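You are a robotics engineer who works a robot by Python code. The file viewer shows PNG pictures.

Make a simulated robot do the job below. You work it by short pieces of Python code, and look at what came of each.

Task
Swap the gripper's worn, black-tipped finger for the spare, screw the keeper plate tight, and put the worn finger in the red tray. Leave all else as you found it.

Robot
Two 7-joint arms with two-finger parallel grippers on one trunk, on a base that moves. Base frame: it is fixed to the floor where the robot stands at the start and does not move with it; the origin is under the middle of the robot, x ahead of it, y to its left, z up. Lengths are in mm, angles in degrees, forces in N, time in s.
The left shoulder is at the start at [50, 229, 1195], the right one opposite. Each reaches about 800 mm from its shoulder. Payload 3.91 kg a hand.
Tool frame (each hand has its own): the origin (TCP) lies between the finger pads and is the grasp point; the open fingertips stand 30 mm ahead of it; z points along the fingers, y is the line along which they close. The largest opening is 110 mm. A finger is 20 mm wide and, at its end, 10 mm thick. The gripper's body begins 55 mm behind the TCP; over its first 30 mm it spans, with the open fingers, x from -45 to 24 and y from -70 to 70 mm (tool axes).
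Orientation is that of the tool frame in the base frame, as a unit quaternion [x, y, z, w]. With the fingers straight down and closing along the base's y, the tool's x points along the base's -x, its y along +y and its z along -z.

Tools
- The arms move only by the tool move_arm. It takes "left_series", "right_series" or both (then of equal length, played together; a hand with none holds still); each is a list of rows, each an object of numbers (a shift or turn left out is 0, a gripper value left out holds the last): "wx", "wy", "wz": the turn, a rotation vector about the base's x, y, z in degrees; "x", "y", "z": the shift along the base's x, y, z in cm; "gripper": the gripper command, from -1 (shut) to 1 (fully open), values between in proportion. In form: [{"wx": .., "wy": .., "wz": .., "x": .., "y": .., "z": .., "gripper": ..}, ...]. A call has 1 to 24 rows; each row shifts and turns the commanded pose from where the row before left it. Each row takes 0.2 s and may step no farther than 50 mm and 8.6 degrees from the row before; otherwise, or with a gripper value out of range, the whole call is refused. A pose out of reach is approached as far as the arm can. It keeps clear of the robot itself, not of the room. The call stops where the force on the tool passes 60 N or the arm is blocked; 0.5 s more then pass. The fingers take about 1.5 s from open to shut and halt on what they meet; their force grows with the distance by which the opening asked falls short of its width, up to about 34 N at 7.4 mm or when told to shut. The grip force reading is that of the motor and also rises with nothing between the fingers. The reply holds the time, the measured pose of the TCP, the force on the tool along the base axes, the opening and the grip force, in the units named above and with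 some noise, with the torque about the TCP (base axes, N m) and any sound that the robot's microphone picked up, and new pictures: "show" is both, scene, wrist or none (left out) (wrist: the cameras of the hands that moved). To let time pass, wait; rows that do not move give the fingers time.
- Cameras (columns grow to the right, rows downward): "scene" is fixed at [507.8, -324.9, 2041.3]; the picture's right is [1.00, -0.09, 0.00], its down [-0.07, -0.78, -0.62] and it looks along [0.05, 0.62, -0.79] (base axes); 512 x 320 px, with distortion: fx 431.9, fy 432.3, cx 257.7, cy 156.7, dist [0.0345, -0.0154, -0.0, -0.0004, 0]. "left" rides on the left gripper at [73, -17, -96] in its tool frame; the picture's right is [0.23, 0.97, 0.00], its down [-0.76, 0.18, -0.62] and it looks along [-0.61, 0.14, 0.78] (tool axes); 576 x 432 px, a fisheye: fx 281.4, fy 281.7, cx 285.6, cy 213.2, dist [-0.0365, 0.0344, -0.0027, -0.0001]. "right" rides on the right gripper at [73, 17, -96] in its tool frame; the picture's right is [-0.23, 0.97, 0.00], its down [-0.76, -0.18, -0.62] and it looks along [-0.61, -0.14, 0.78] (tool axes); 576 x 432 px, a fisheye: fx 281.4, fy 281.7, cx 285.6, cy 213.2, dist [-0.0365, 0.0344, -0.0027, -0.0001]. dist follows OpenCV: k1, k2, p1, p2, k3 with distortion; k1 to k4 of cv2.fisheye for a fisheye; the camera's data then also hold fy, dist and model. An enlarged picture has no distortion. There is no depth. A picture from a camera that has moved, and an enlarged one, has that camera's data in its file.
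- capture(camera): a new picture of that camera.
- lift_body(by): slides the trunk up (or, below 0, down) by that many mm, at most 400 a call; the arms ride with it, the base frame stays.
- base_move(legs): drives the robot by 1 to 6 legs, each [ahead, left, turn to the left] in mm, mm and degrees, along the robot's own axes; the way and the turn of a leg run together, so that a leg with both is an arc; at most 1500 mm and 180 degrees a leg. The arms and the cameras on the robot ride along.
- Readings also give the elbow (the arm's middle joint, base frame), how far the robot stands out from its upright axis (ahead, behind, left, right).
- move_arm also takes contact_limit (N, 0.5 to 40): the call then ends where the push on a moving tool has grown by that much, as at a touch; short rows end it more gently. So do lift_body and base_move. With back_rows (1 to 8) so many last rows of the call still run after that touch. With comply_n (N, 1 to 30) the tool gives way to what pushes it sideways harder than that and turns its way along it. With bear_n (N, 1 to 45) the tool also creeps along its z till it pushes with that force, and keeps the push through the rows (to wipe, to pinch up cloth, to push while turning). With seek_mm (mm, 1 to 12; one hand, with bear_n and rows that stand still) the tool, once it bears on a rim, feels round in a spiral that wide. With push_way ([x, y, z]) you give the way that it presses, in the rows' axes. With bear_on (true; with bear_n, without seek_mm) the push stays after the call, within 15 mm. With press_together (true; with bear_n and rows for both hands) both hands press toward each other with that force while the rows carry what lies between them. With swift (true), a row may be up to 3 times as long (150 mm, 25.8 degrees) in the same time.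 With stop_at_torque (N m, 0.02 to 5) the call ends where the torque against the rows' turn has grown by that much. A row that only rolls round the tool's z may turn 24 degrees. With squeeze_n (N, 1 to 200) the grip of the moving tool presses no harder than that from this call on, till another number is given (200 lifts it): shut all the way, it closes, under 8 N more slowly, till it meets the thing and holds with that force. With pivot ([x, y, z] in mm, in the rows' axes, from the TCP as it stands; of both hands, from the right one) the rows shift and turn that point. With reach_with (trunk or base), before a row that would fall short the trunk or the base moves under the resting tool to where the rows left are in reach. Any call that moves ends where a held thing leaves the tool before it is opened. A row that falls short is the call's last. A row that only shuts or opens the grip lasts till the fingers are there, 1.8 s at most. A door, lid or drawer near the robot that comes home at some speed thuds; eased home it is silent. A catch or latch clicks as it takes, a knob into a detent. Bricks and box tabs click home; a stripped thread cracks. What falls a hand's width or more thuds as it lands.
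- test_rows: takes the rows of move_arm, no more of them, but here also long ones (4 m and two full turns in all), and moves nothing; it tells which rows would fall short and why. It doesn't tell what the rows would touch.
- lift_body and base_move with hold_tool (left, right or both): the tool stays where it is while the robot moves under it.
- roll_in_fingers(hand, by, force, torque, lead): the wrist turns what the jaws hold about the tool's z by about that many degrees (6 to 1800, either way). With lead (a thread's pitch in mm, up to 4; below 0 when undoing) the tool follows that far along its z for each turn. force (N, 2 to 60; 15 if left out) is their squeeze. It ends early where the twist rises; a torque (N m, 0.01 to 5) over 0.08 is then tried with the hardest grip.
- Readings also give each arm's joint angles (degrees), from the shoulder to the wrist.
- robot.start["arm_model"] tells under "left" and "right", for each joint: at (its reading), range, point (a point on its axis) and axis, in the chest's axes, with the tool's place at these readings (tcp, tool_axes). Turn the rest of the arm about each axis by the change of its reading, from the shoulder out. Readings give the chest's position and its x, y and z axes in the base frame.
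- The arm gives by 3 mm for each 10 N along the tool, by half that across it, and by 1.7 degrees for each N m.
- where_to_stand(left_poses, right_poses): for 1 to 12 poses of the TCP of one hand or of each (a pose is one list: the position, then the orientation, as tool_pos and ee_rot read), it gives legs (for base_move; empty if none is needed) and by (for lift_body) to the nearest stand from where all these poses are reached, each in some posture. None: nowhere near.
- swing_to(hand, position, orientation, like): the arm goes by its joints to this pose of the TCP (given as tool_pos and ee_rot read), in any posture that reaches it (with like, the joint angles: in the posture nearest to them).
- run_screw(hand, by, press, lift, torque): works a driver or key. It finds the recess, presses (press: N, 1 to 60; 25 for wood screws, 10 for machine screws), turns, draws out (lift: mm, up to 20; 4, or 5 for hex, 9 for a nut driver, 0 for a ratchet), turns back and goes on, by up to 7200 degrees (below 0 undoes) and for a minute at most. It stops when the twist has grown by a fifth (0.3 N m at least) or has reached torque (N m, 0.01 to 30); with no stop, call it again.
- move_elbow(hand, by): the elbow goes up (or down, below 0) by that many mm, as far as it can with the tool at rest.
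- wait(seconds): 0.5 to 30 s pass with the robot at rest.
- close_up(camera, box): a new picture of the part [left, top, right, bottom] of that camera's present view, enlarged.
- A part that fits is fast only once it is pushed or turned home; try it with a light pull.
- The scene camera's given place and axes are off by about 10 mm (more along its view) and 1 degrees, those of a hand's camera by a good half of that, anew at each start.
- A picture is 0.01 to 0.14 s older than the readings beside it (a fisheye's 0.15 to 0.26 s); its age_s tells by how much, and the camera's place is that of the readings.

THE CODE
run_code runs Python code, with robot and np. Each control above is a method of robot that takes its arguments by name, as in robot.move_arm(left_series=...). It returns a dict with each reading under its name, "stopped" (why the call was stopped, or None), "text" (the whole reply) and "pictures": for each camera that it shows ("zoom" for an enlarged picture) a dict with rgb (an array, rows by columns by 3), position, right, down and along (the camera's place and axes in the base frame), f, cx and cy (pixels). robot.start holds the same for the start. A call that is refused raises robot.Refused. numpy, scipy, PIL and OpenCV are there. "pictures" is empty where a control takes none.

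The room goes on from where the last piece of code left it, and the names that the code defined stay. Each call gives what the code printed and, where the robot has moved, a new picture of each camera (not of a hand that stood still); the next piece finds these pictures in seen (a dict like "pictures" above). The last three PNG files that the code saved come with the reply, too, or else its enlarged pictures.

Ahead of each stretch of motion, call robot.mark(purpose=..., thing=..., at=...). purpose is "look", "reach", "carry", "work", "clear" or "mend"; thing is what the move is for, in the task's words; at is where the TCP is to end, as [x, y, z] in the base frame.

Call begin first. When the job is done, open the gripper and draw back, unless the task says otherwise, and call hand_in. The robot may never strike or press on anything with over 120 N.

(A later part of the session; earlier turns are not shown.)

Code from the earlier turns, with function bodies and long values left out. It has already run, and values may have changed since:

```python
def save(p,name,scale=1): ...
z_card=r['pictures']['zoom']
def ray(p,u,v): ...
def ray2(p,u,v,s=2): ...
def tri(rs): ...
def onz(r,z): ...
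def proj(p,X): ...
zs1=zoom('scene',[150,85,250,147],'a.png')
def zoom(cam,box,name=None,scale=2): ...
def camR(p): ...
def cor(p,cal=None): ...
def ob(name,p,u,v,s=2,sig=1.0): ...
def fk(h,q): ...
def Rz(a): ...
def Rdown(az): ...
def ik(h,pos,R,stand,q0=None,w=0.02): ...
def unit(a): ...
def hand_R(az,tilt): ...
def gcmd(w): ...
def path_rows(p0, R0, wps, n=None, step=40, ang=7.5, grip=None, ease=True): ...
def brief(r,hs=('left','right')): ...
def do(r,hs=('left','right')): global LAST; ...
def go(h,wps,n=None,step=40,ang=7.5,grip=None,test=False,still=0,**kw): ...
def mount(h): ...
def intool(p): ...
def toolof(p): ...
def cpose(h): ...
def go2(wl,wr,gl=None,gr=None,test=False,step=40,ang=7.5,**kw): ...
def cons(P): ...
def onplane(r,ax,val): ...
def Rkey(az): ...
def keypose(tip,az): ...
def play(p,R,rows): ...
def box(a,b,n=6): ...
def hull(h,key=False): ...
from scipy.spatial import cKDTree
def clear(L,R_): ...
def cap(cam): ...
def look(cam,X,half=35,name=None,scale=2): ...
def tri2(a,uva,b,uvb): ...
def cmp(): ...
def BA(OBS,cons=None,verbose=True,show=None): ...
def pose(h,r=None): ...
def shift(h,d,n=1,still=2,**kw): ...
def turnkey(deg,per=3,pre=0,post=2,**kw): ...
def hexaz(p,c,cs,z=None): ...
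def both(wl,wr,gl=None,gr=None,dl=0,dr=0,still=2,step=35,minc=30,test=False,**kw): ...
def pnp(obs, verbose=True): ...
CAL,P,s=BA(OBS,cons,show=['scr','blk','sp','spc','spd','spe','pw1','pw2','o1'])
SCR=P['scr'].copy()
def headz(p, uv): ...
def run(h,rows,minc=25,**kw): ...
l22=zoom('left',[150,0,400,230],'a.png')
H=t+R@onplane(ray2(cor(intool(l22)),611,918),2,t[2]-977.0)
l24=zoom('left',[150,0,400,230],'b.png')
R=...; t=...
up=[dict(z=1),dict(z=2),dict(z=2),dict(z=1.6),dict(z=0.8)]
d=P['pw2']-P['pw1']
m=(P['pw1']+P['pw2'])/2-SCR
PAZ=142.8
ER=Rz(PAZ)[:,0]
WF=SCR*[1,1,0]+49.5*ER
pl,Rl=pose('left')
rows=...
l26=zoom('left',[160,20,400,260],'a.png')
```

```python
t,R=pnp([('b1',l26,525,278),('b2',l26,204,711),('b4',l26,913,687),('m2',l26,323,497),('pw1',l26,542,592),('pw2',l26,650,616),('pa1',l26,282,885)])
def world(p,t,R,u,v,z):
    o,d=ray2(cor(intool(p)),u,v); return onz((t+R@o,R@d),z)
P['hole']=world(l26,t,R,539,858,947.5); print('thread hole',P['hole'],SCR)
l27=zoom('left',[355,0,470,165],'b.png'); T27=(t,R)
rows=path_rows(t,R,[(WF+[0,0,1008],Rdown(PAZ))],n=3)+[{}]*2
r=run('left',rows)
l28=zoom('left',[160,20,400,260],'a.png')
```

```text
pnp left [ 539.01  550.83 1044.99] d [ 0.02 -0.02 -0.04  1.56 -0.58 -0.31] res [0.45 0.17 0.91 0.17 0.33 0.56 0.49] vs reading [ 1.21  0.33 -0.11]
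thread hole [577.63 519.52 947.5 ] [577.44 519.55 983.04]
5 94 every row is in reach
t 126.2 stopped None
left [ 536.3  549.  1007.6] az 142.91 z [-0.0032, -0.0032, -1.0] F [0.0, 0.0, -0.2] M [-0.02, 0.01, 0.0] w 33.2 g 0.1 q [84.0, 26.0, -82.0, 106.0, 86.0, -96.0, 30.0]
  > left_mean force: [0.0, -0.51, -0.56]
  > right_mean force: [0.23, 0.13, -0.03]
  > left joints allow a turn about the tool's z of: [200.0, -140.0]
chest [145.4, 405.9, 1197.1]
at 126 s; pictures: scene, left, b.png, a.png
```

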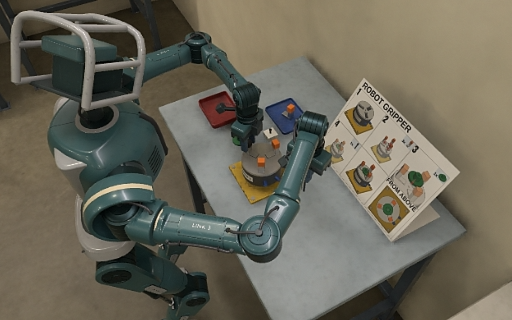

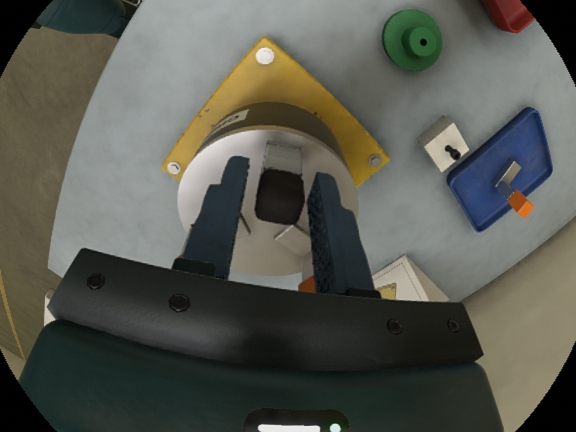

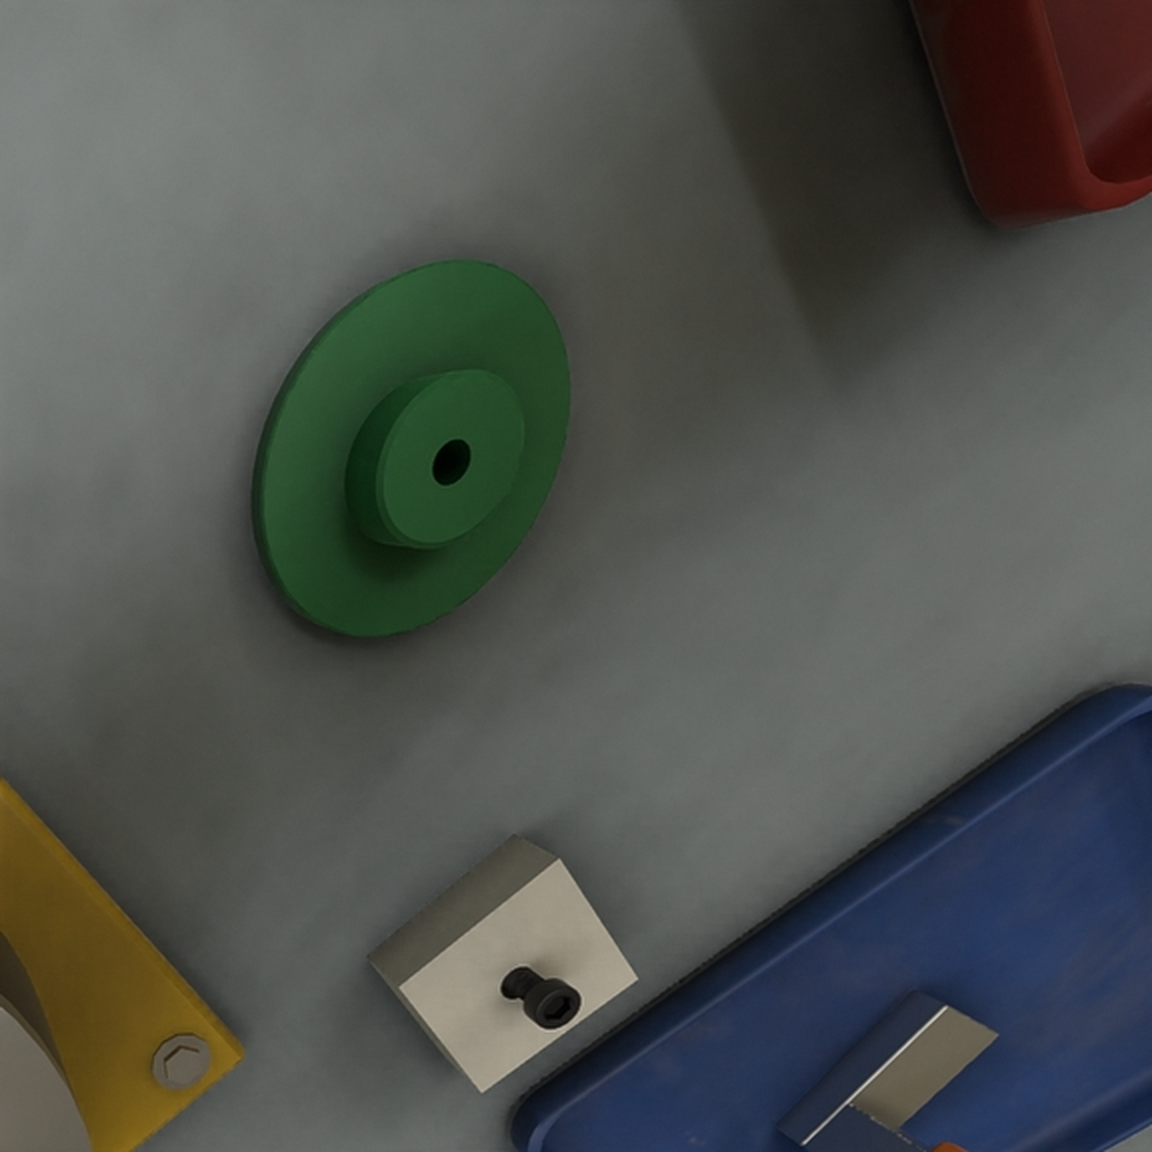

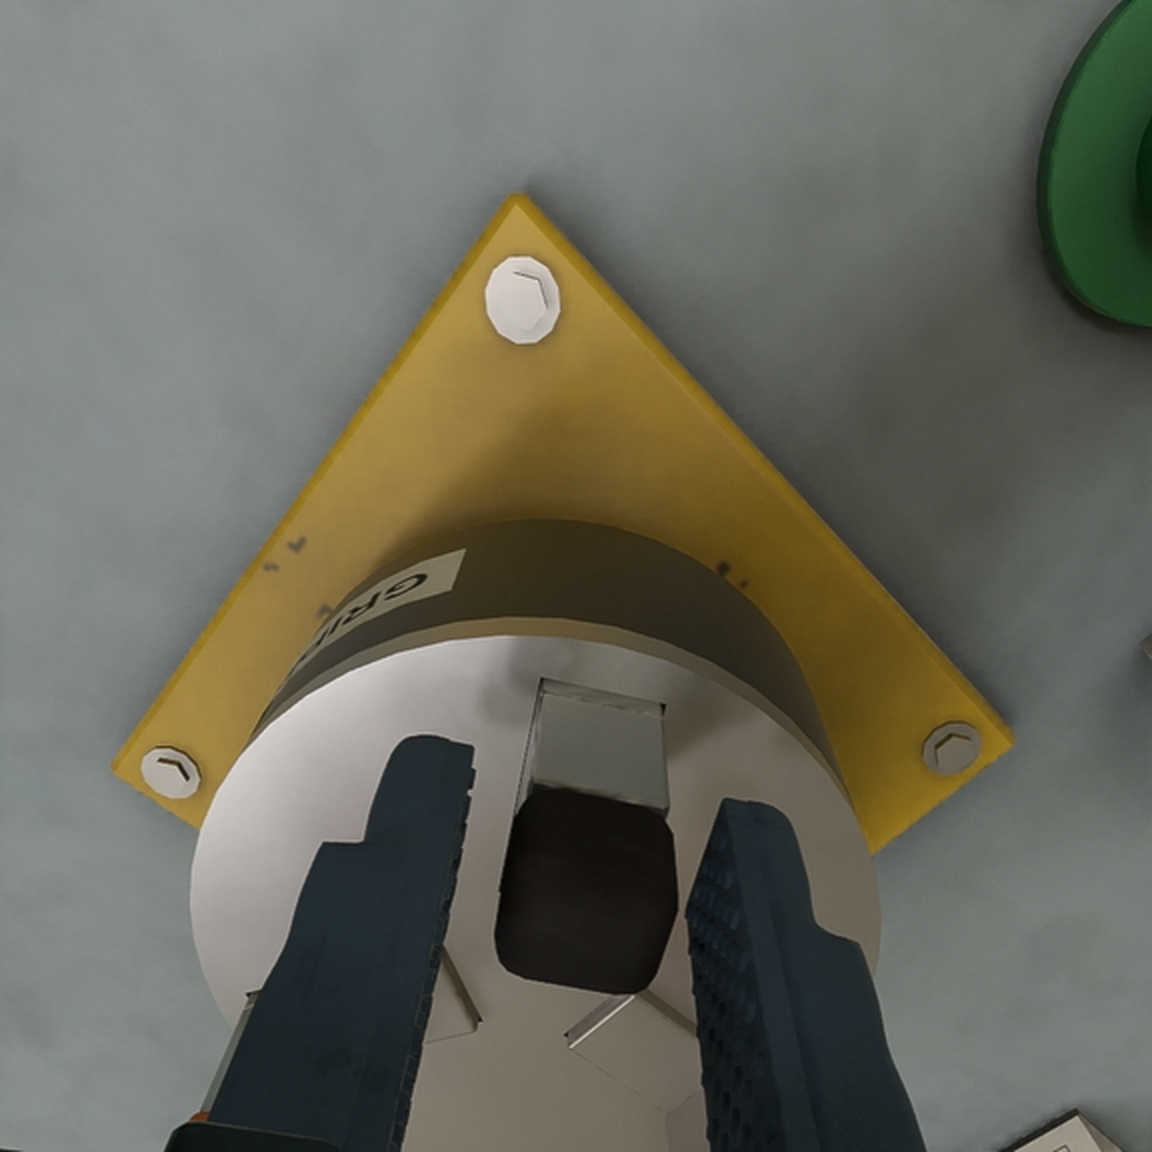

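```python
t,R=pnp([('b1',l28,523,301),('b2',l28,170,774),('b4',l28,955,750),('m2',l28,297,544),('pw1',l28,541,677),('pw2',l28,667,705),('pa1',l28,245,993)])
print('plate',world(l27,*T27,451,462,875),'screw head',world(l27,*T27,559,1008,891))
r=do(robot.move_arm(left_series=[dict(gripper=-1)]),('left',))
RED=onz(ray2(cor(zs1),715,237),875); print(RED)
robot.mark(purpose='carry',thing='worn finger',at=[float(RED[0]),float(RED[1]),923])
r=do(robot.move_arm(left_series=[dict(z=0.3),dict(z=0.4),dict(z=0.45),dict(z=0.45)],contact_limit=12),('left',))
s2=look('scene',SCR+[0,0,-30],22,'b.png'); r16=look('right',WF+[10,-10,955],40,'c.png')
```

```text
pnp left [ 537.55  549.5  1007.76] d [-0.05 -0.02  0.    1.02  0.79  0.95] res [0.31 0.73 0.78 0.56 0.55 0.53 0.42] vs reading [1.25 0.5  0.16]
plate [514.91 685.78 875.  ] screw head [623.1  691.24 891.  ]
t 127.0 stopped None
left [ 536.1  549.2 1007.7] az 142.80 z [0.005, -0.0038, -1.0] F [-0.5, -0.3, -0.6] M [0.03, -0.02, -0.01] w 20.9 g 34.7 q [84.0, 26.0, -82.0, 106.0, 86.0, -96.0, 30.0]
  > left_mean force: [0.03, 0.33, 0.11]
  > right_mean force: [-0.25, -0.18, -0.36]
  > left joints allow a turn about the tool's z of: [200.0, -140.0]
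chest [145.5, 406.0, 1197.1]
[446.81 830.45 875.  ]
t 128.2 stopped None
left [ 536.3  550.  1023.9] az 142.80 z [0.0025, -0.0051, -1.0] F [-1.7, -0.1, -0.1] M [0.01, 0.01, 0.02] w 20.9 g 34.0 q [85.0, 26.0, -81.0, 106.0, 87.0, -97.0, 30.0]
  > left joints allow a turn about the tool's z of: [200.0, -140.0]
chest [145.5, 406.0, 1197.1]
at 128 s; pictures: scene, left, b.png, c.png
```

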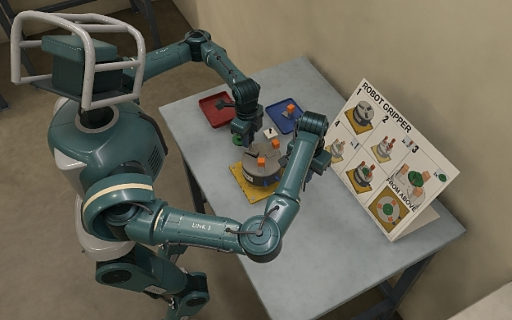

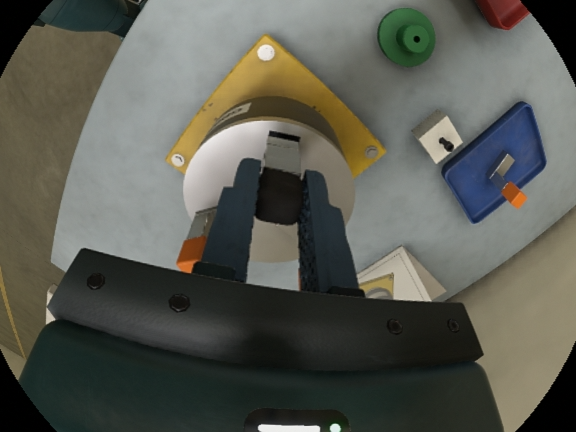

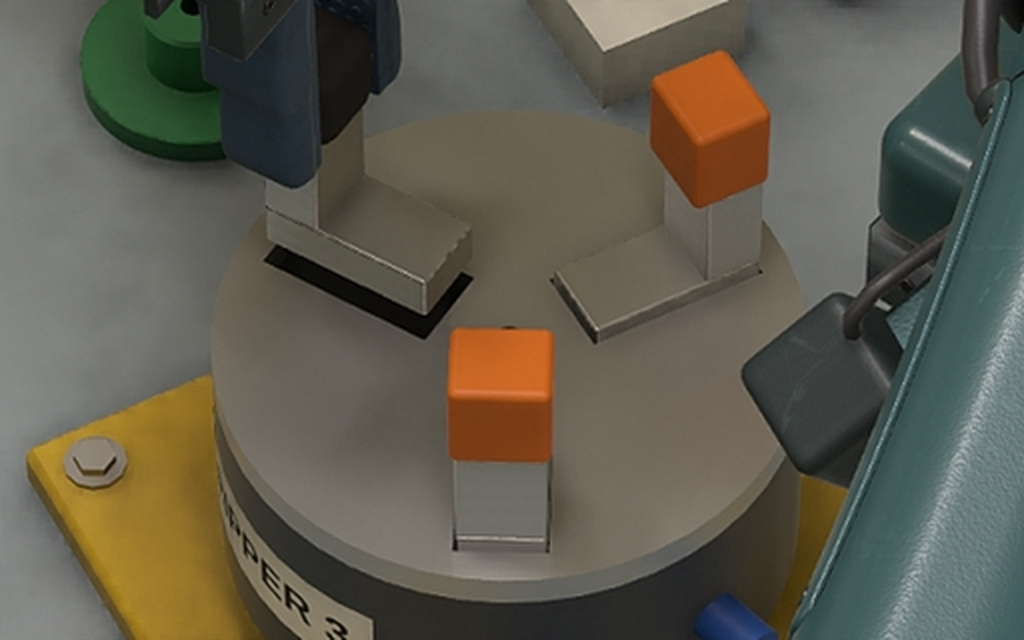

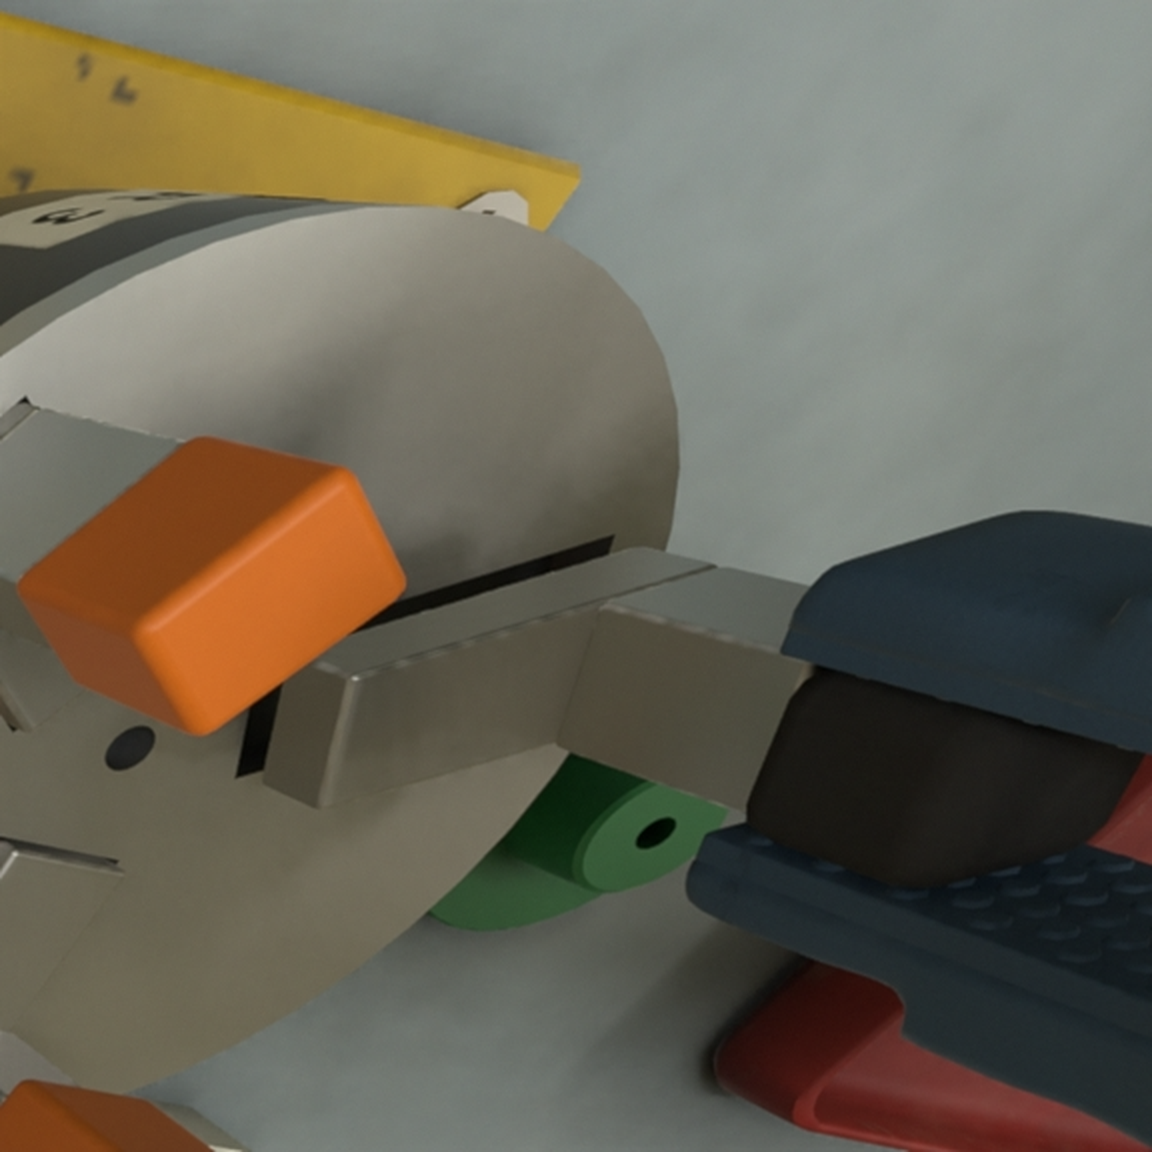

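```python
pl,Rl=pose('left'); tp=RED*[1,1,0]+12*Rz(220)[:,0]
rows=path_rows(pl,Rl,[(pl+[-6,12,16],Rl),([500,650,1040],Rdown(165)),(tp+[5,-20,995],Rdown(208)),(tp+[0,0,940],Rdown(220))],step=32)
r=run('left',rows)
r=do(robot.move_arm(left_series=[dict(z=-0.45)]*3+[dict(z=-0.12)]*10,contact_limit=3),('left',))
s2=look('scene',RED,32,'b.png')
```

```text
12 115 every row is in reach
t 131.1 stopped None
left [439.8 822.7 939.8] az 220.13 z [-0.0063, -0.0002, -1.0] F [-1.0, 0.6, -1.1] M [-0.02, 0.0, 0.0] w 20.9 g 34.1 q [69.0, 76.0, -80.0, 117.0, 81.0, -83.0, 69.0]
  > left joints allow a turn about the tool's z of: [240.0, -100.0]
chest [147.2, 405.6, 1198.2]
t 133.5 stopped stopped in row 10 (left hand): the force on the tool changed by as much as was asked; the commanded pose now lies on the row's line, as far along as the tool got
left [439.2 821.5 922.3] az 219.99 z [-0.0044, 0.0005, -1.0] F [-0.9, 1.0, 1.6] M [0.02, -0.03, -0.01] w 20.9 g 33.6 q [71.0, 76.0, -85.0, 116.0, 80.0, -80.0, 69.0]
  > left joints allow a turn about the tool's z of: [240.0, -100.0]
chest [147.1, 405.6, 1198.1]
at 134 s; pictures: scene, left, b.png
```

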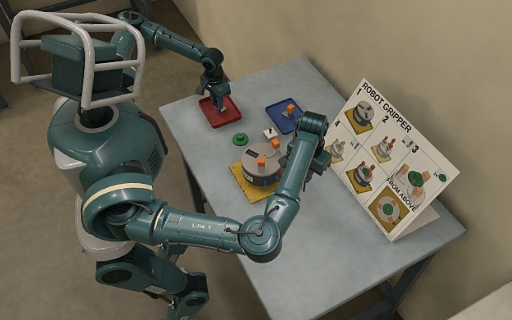

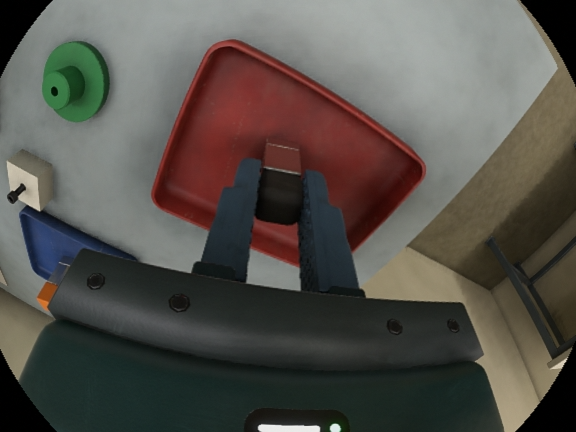

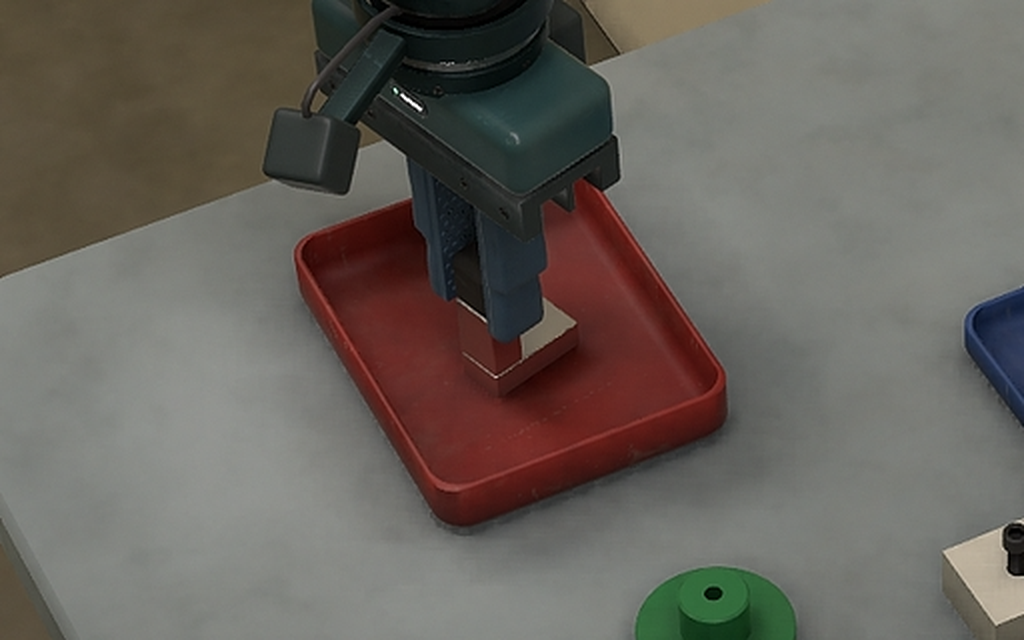

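```python
robot.mark(purpose='clear',thing='worn finger',at=[439,821,975])
r=do(robot.move_arm(left_series=[dict(gripper=gcmd(36))]),('left',))
sc=cor(z_card); c1=onz(ray(sc,138,143),850); c2=onz(ray(sc,276,314),850); ev=unit(c1-c2)
def onpl(r,p,n): o,d=r; return o+d*((p-o)@n)/(d@n)
c3=onpl(ray(sc,225,14),c1,ev); print(c1,c2,c3)
CARD=np.array([c2+(c1-c2)*a+(c3-c1)*b for a in np.linspace(0,1,60) for b in np.linspace(0,1,40)]); CT=cKDTree(CARD)
def cardclear(h,rows,p=None): return [round(CT.query(hull(h)@R.T+p_)[0].min()) for p_,R in play(*(p or pose(h)),rows)]
d=P['spc']-P['spd']; SAZ=np.degrees(np.arctan2(d[1],d[0]))%360; SP=P['sp'].copy(); print(SAZ,SP)
pl,Rl=pose('left')
rows=path_rows(pl,Rl,[(pl+[0,0,45],Rl),([520,815,985],Rdown(255)),(SP+[-25,8,62],Rdown(SAZ-6)),(SP+[0,0,42],Rdown(SAZ))],step=32)+[{}]*2
print(len(rows),cardclear('left',rows),robot.test_rows(left_series=rows+[dict(z=-3.8)])['text'])
```

```text
t 134.1 stopped None
left [439.2 821.4 922.2] az 219.99 z [-0.0044, 0.0005, -1.0] F [0.3, 0.4, 0.4] M [0.02, 0.01, -0.01] w 36.3 g 0.1 q [71.0, 76.0, -85.0, 117.0, 80.0, -80.0, 69.0]
  > left_mean force: [0.18, -0.18, 0.53]
  > right_mean force: [-0.14, -0.03, -0.2]
  > left joints allow a turn about the tool's z of: [240.0, -100.0]
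chest [147.2, 405.7, 1198.1]
[778.07 622.73 850.  ] [944.02 240.6  850.  ] [ 914.82  682.12 1115.13]
313.77621991593116 [706.46 772.29 917.14]
17 [349, 347, 336, 326, 313, 297, 278, 258, 240, 214, 185, 158, 134, 112, 89, 89, 89] every row is in reach
at 134 s; pictures: scene, left
```

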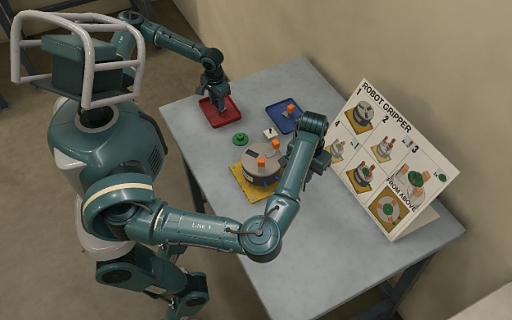

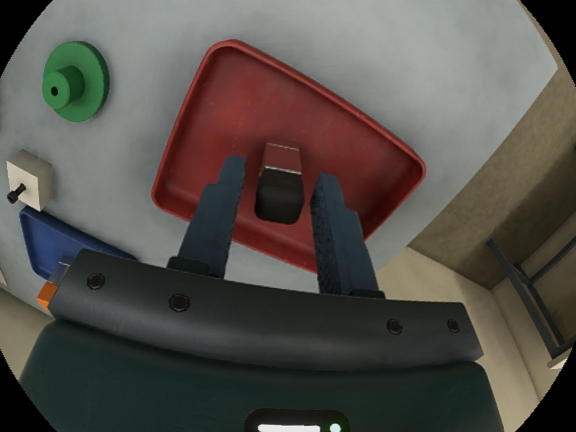

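```python
robot.mark(purpose='reach',thing='spare finger',at=(SP+[0,0,5]).tolist())
rows=[dict(z=2.0),dict(z=2.2)]+path_rows(pl+[0,0,42],Rl,[(pl+[10,0,58],Rdown(226)),([520,815,985],Rdown(255)),(SP+[-25,8,62],Rdown(SAZ-6)),(SP+[0,0,42],Rdown(SAZ))],step=32)+[{}]*2
r=run('left',rows)
l29=look('left',SP+[0,0,-25],70,'a.png'); s3=look('scene',SP+[0,0,-15],22,'b.png'); cmp()
```

```text
17 269 every row is in reach
t 137.7 stopped None
left [705.9 772.7 958.1] az 313.69 z [-0.0047, 0.0042, -1.0] F [-0.9, -0.4, -0.5] M [0.0, 0.0, -0.02] w 36.3 g 0.0 q [81.0, 23.0, -80.0, 46.0, 80.0, -89.0, 144.0]
  > left_mean force: [0.75, 0.27, -0.26]
  > right_mean force: [0.16, -0.2, 0.04]
  > left joints allow a turn about the tool's z of: [310.0, -30.0]
chest [144.8, 405.5, 1201.3]
left [705.9 772.7 958.1] [-0.84  0.25  2.01] [-0.11 -0.08 -0.07]
right [ 683.4  352.1 1087.3] [3.   0.96 0.69] [-0.01 -0.09 -0.  ]
at 138 s; pictures: scene, left, a.png, b.png
```

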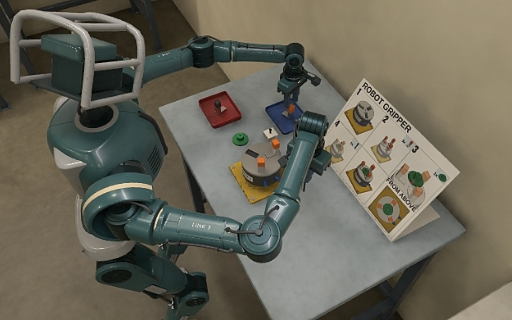

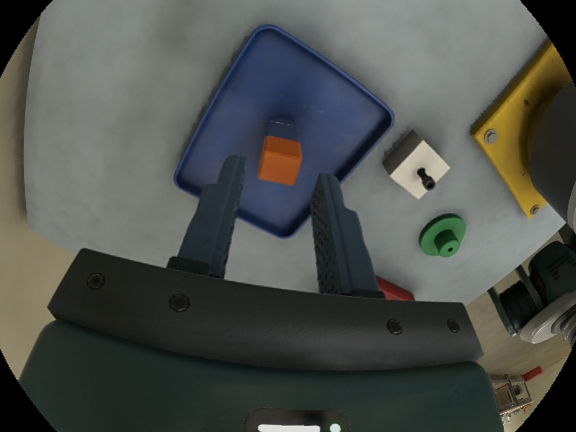

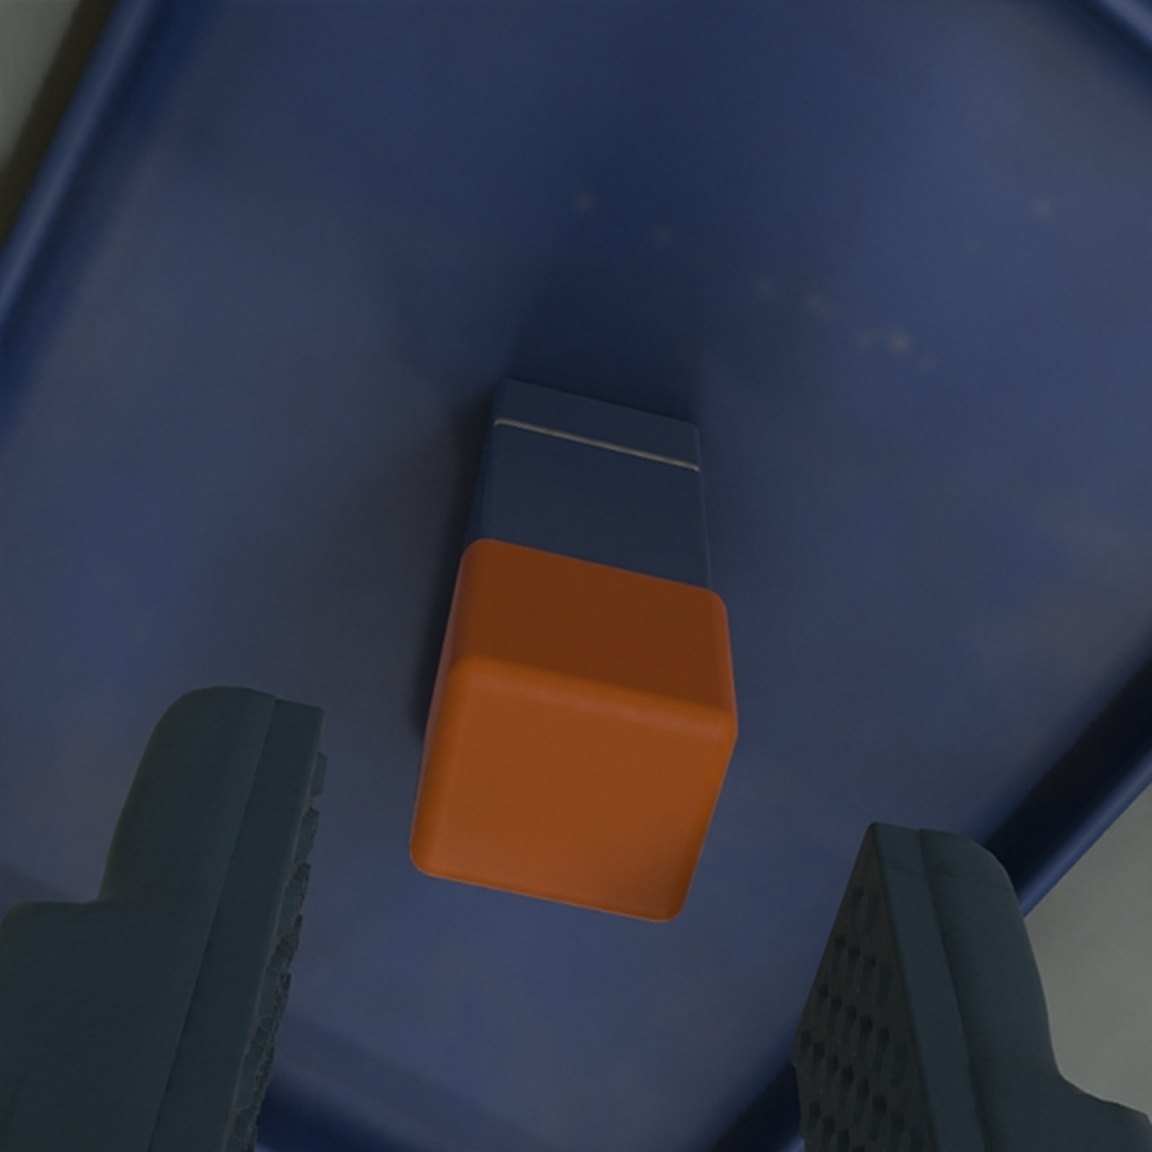

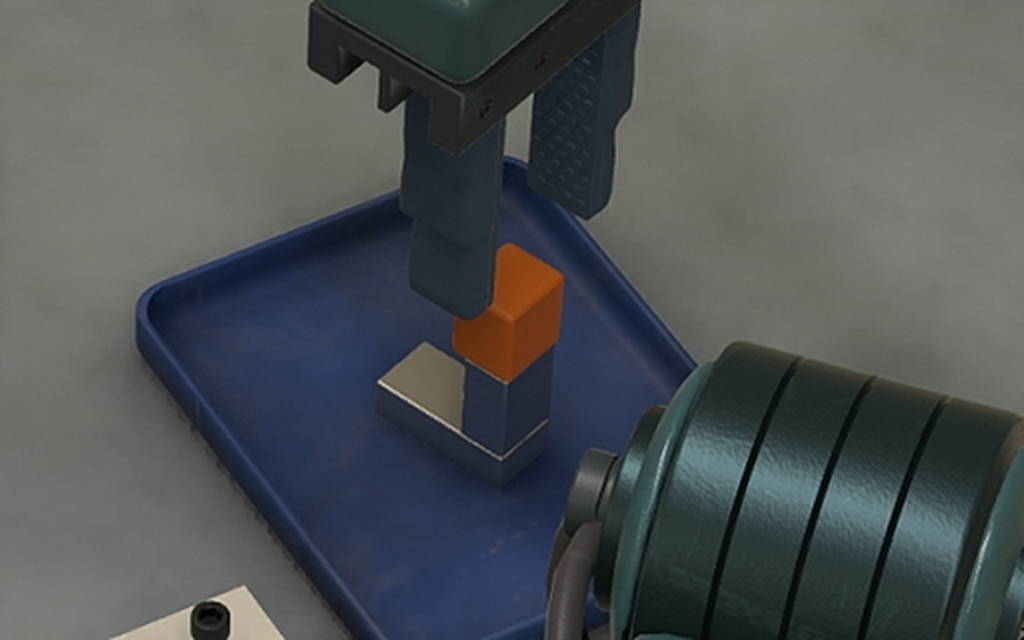

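```python
t,R=toolof(l29); t=(t+pose('left')[0])/2
cs=[world(l29,t,R,*uv,916.3) for uv in [(450,658),(736,724),(676,924),(408,872)]]; c=np.mean(cs,0); print(cs,c)
a=world(l29,t,R,495,420,865.9); b=world(l29,t,R,700,469,865.9); d=a-b; print(a,b,np.linalg.norm(d),(np.degrees(np.arctan2(d[1],d[0]))-90)%360)
l30=zoom('left',[380,125,470,260],'c.png')
rows=path_rows(t,R,[([c[0],c[1],921.5],Rdown(SAZ))],n=3)+[{}]*2
r=run('left',rows)
l31=look('left',SP+[0,0,-25],70,'a.png')
r=do(robot.move_arm(left_series=[dict(gripper=-1)]),('left',))
l32=look('left',SP+[0,0,-25],70,'b.png'); RG=toolof(l32)[1]; print(RG[:,2].tolist())
```

```text
[array([719.76, 774.19, 916.3 ]), array([703.89, 759.7 , 916.3 ]), array([691.55, 772.76, 916.3 ]), array([707.04, 787.57, 916.3 ])] [705.56 773.56 916.3 ]
[718.74 773.83 865.9 ] [704.53 760.58 865.9 ] 19.430278951216355 312.9814803870792
5 286 every row is in reach
t 138.7 stopped None
left [705.8 773.4 920.7] az 313.59 z [0.0042, 0.0047, -1.0] F [0.1, 0.8, 0.6] M [0.02, 0.0, 0.02] w 36.3 g 0.0 q [78.0, 22.0, -80.0, 44.0, 78.0, -85.0, 142.0]
  > left_mean force: [0.44, -0.04, -0.36]
  > right_mean force: [0.06, -0.49, -0.67]
  > left joints allow a turn about the tool's z of: [310.0, -30.0]
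chest [145.1, 405.2, 1201.3]
t 139.5 stopped None
left [705.9 773.3 920.7] az 313.59 z [0.0042, 0.0047, -1.0] F [-0.2, 0.5, -0.3] M [-0.02, -0.02, 0.0] w 21.4 g 33.8 q [78.0, 22.0, -80.0, 44.0, 78.0, -85.0, 142.0]
  > left_mean force: [0.17, -0.24, -0.1]
  > right_mean force: [0.36, -0.16, -0.11]
  > left joints allow a turn about the tool's z of: [310.0, -30.0]
chest [145.2, 405.3, 1201.3]
[0.006028806874480293, 0.0033481395604458074, -0.9999762214418667]
at 140 s; pictures: scene, left, c.png, a.png, b.png
```

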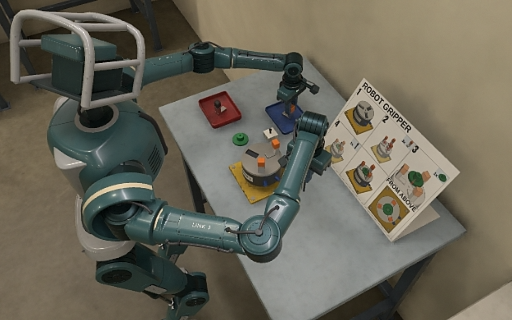

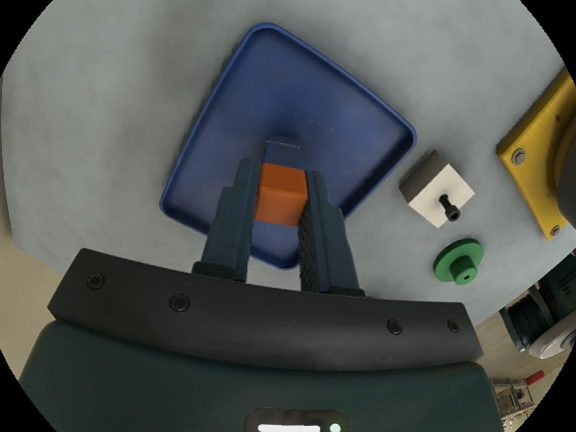

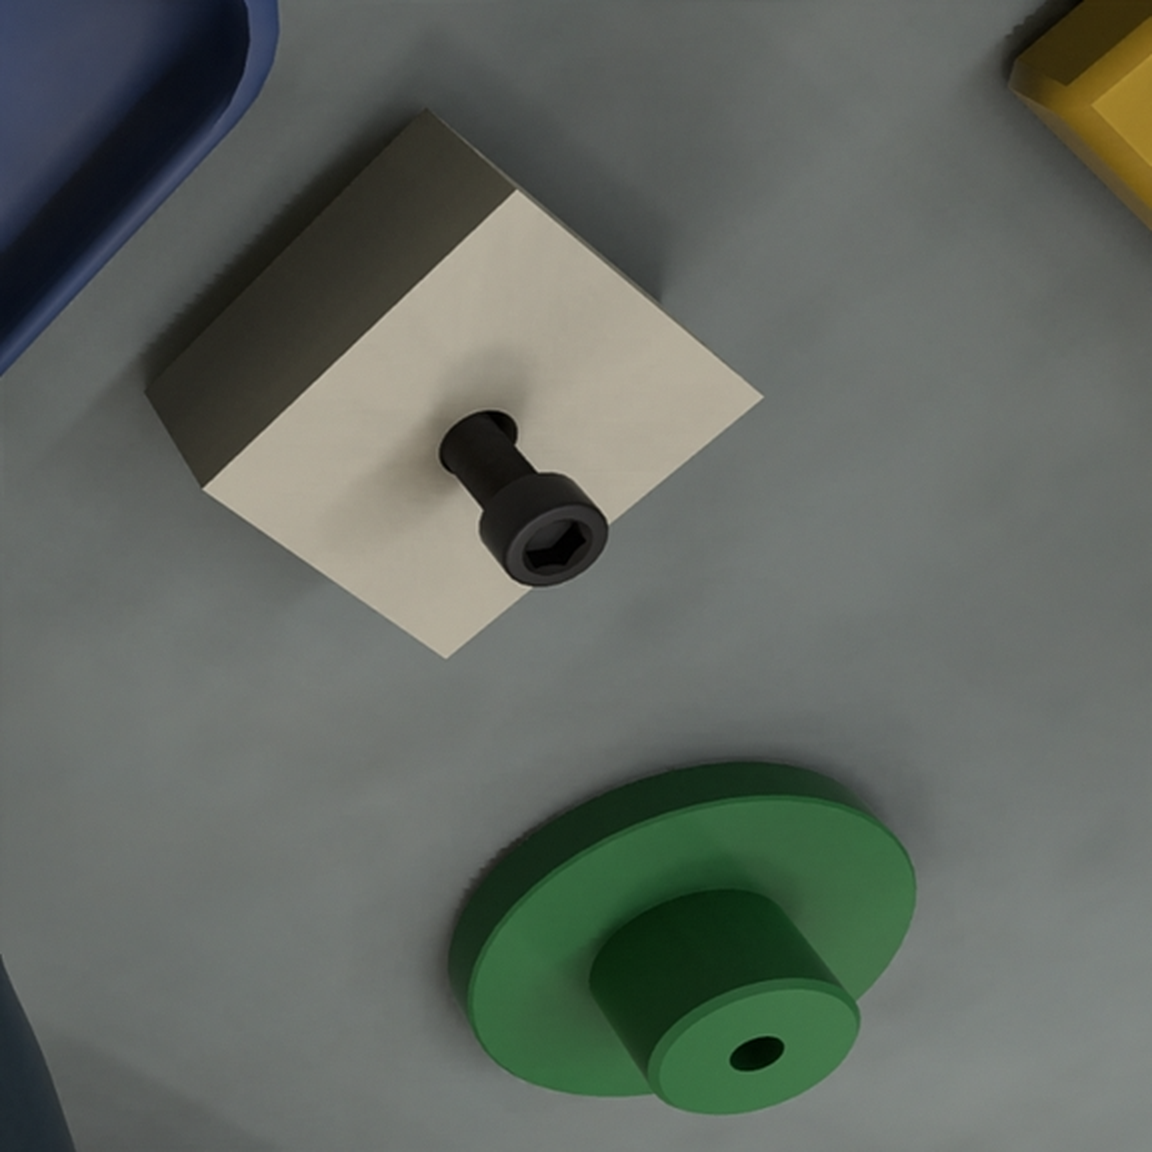

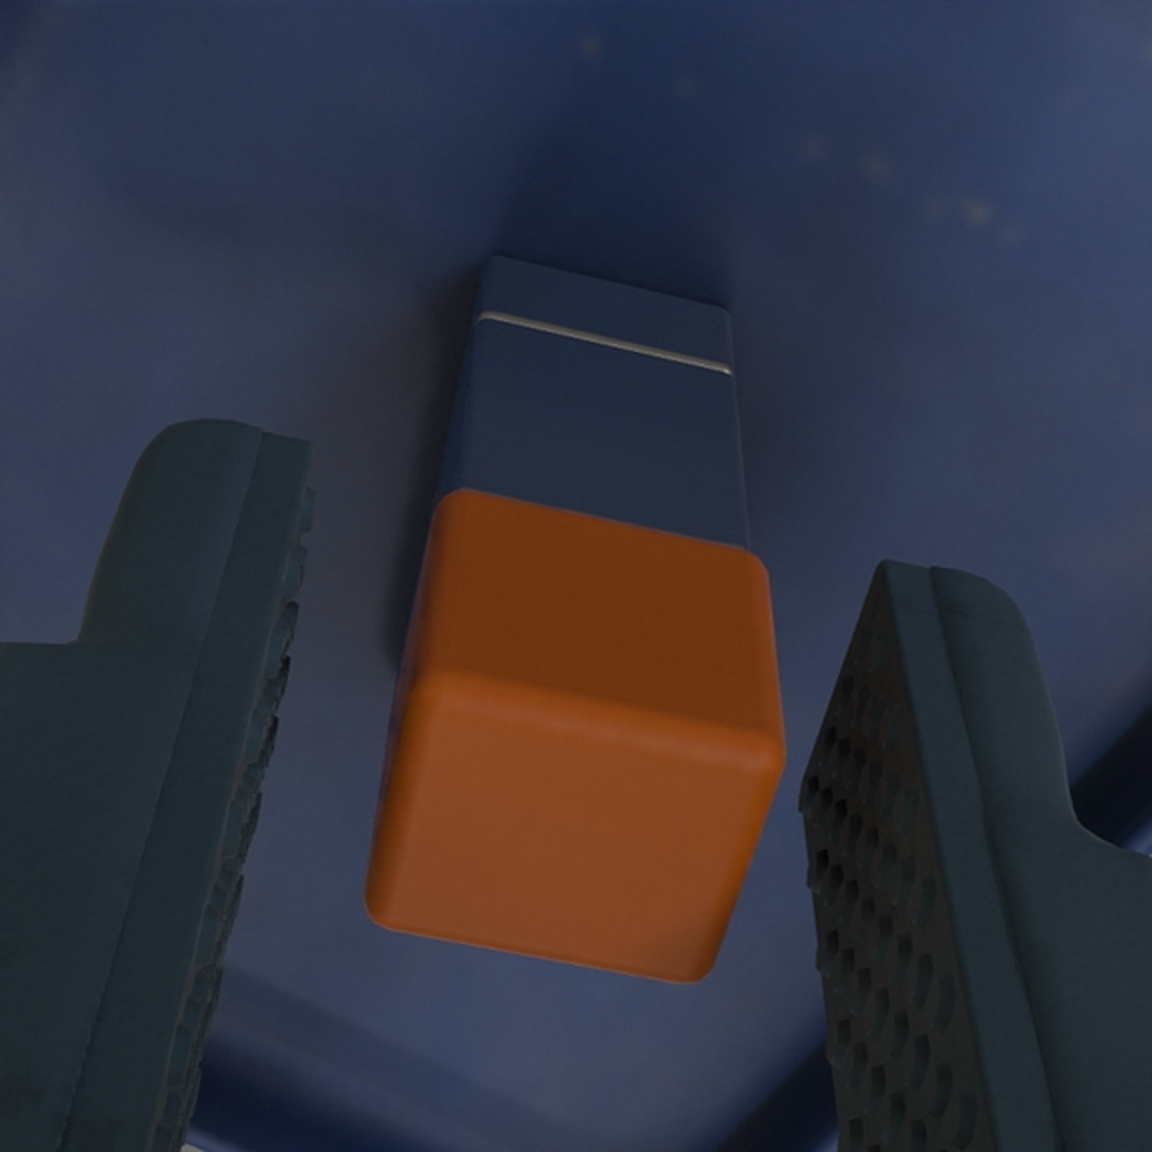

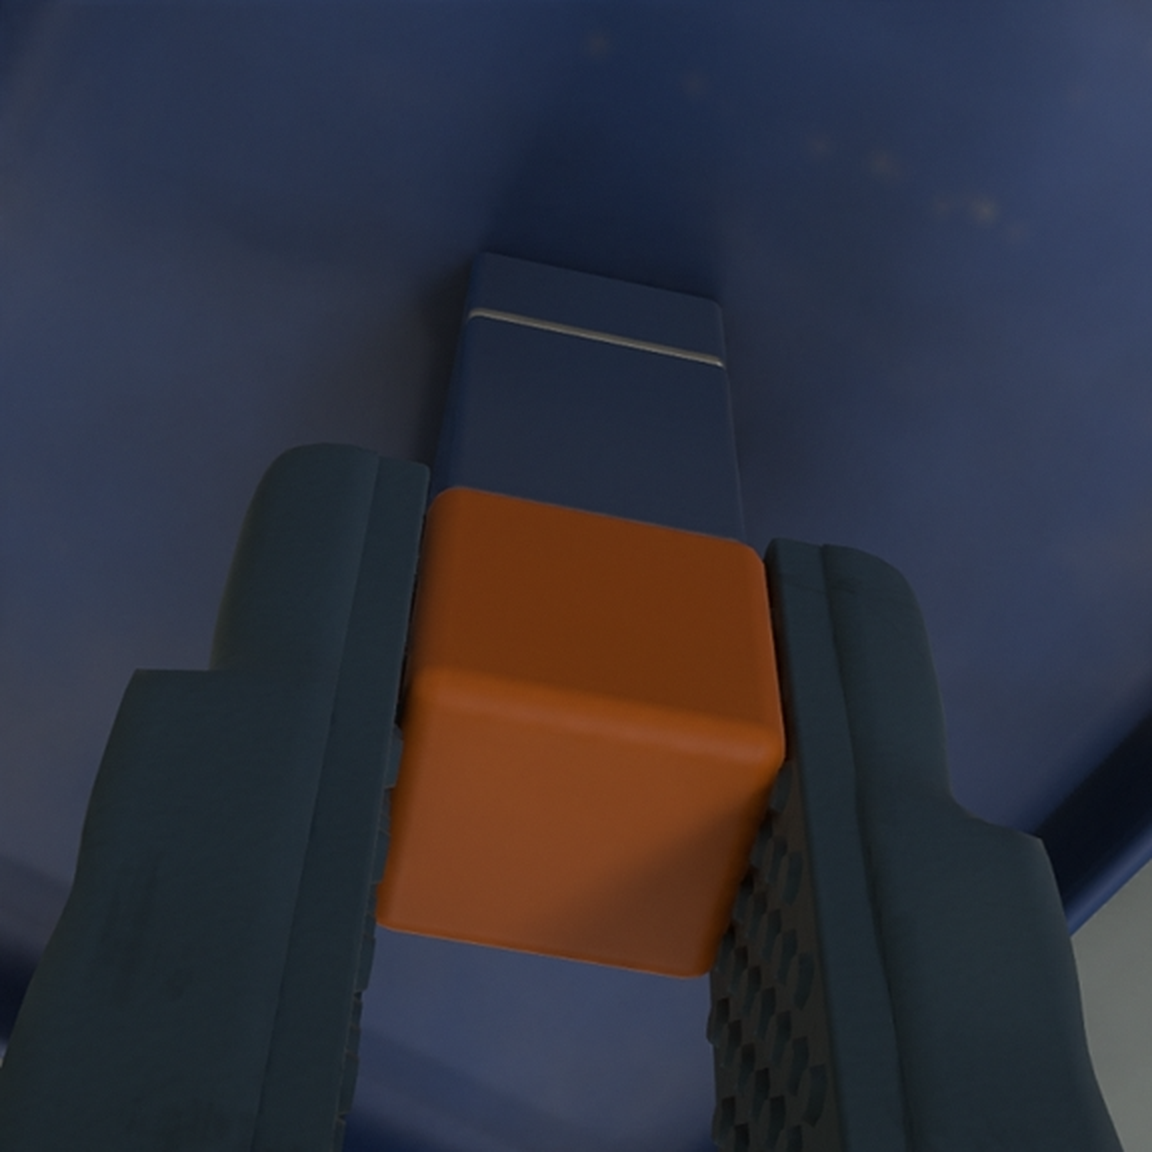

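```python
robot.mark(purpose='carry',thing='spare finger',at=(WF+[0,0,1006]).tolist())
pl,Rl=pose('left')
up=[dict(z=2.2)]
rows=up+path_rows(pl+[0,0,22],Rl,[(pl+[-15,-5,80],Rdown(290)),([615,705,1045],Rdown(225)),([548,590,1046],Rdown(152)),(WF+[-.5,2,1040],Rdown(PAZ)),(WF+[-1,-.5,1022],Rdown(PAZ))],step=25,ang=8.4)
print(len(rows),cardclear('left',rows))
rows+=[{}]*(24-len(rows))
r=run('left',rows)
r=do(robot.wait(seconds=0.5),('left',))
l33=look('left',WF+[-7,5,955],45,'a.png'); s4=look('scene',WF+[10,-10,950],20,'b.png'); r17=look('right',WF+[10,-10,955],25,'c.png')
```

```text
23 [87, 90, 103, 123, 143, 146, 153, 165, 173, 178, 187, 198, 209, 215, 219, 227, 236, 241, 250, 258, 263, 269, 263]
24 94 every row is in reach
t 144.5 stopped None
left [ 537.8  548.8 1024.2] az 143.02 z [-0.0032, 0.0032, -1.0] F [0.1, -0.1, -0.4] M [0.03, -0.01, -0.02] w 21.4 g 34.4 q [85.0, 26.0, -81.0, 105.0, 87.0, -98.0, 30.0]
  > left joints allow a turn about the tool's z of: [200.0, -140.0]
chest [146.6, 406.3, 1197.7]
t 145.0 stopped None
left [ 537.8  549.  1024.5] az 143.17 z [-0.0032, 0.0032, -1.0] F [0.1, 0.5, -0.8] M [-0.01, 0.0, -0.02] w 21.1 g 34.5 q [85.0, 26.0, -81.0, 105.0, 87.0, -98.0, 30.0]
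  > left_mean force: [-0.22, -0.01, -0.55]
  > right_mean force: [0.19, -0.27, 0.02]
chest [146.5, 406.3, 1197.7]
at 145 s; pictures: scene, left, a.png, b.png, c.png
```

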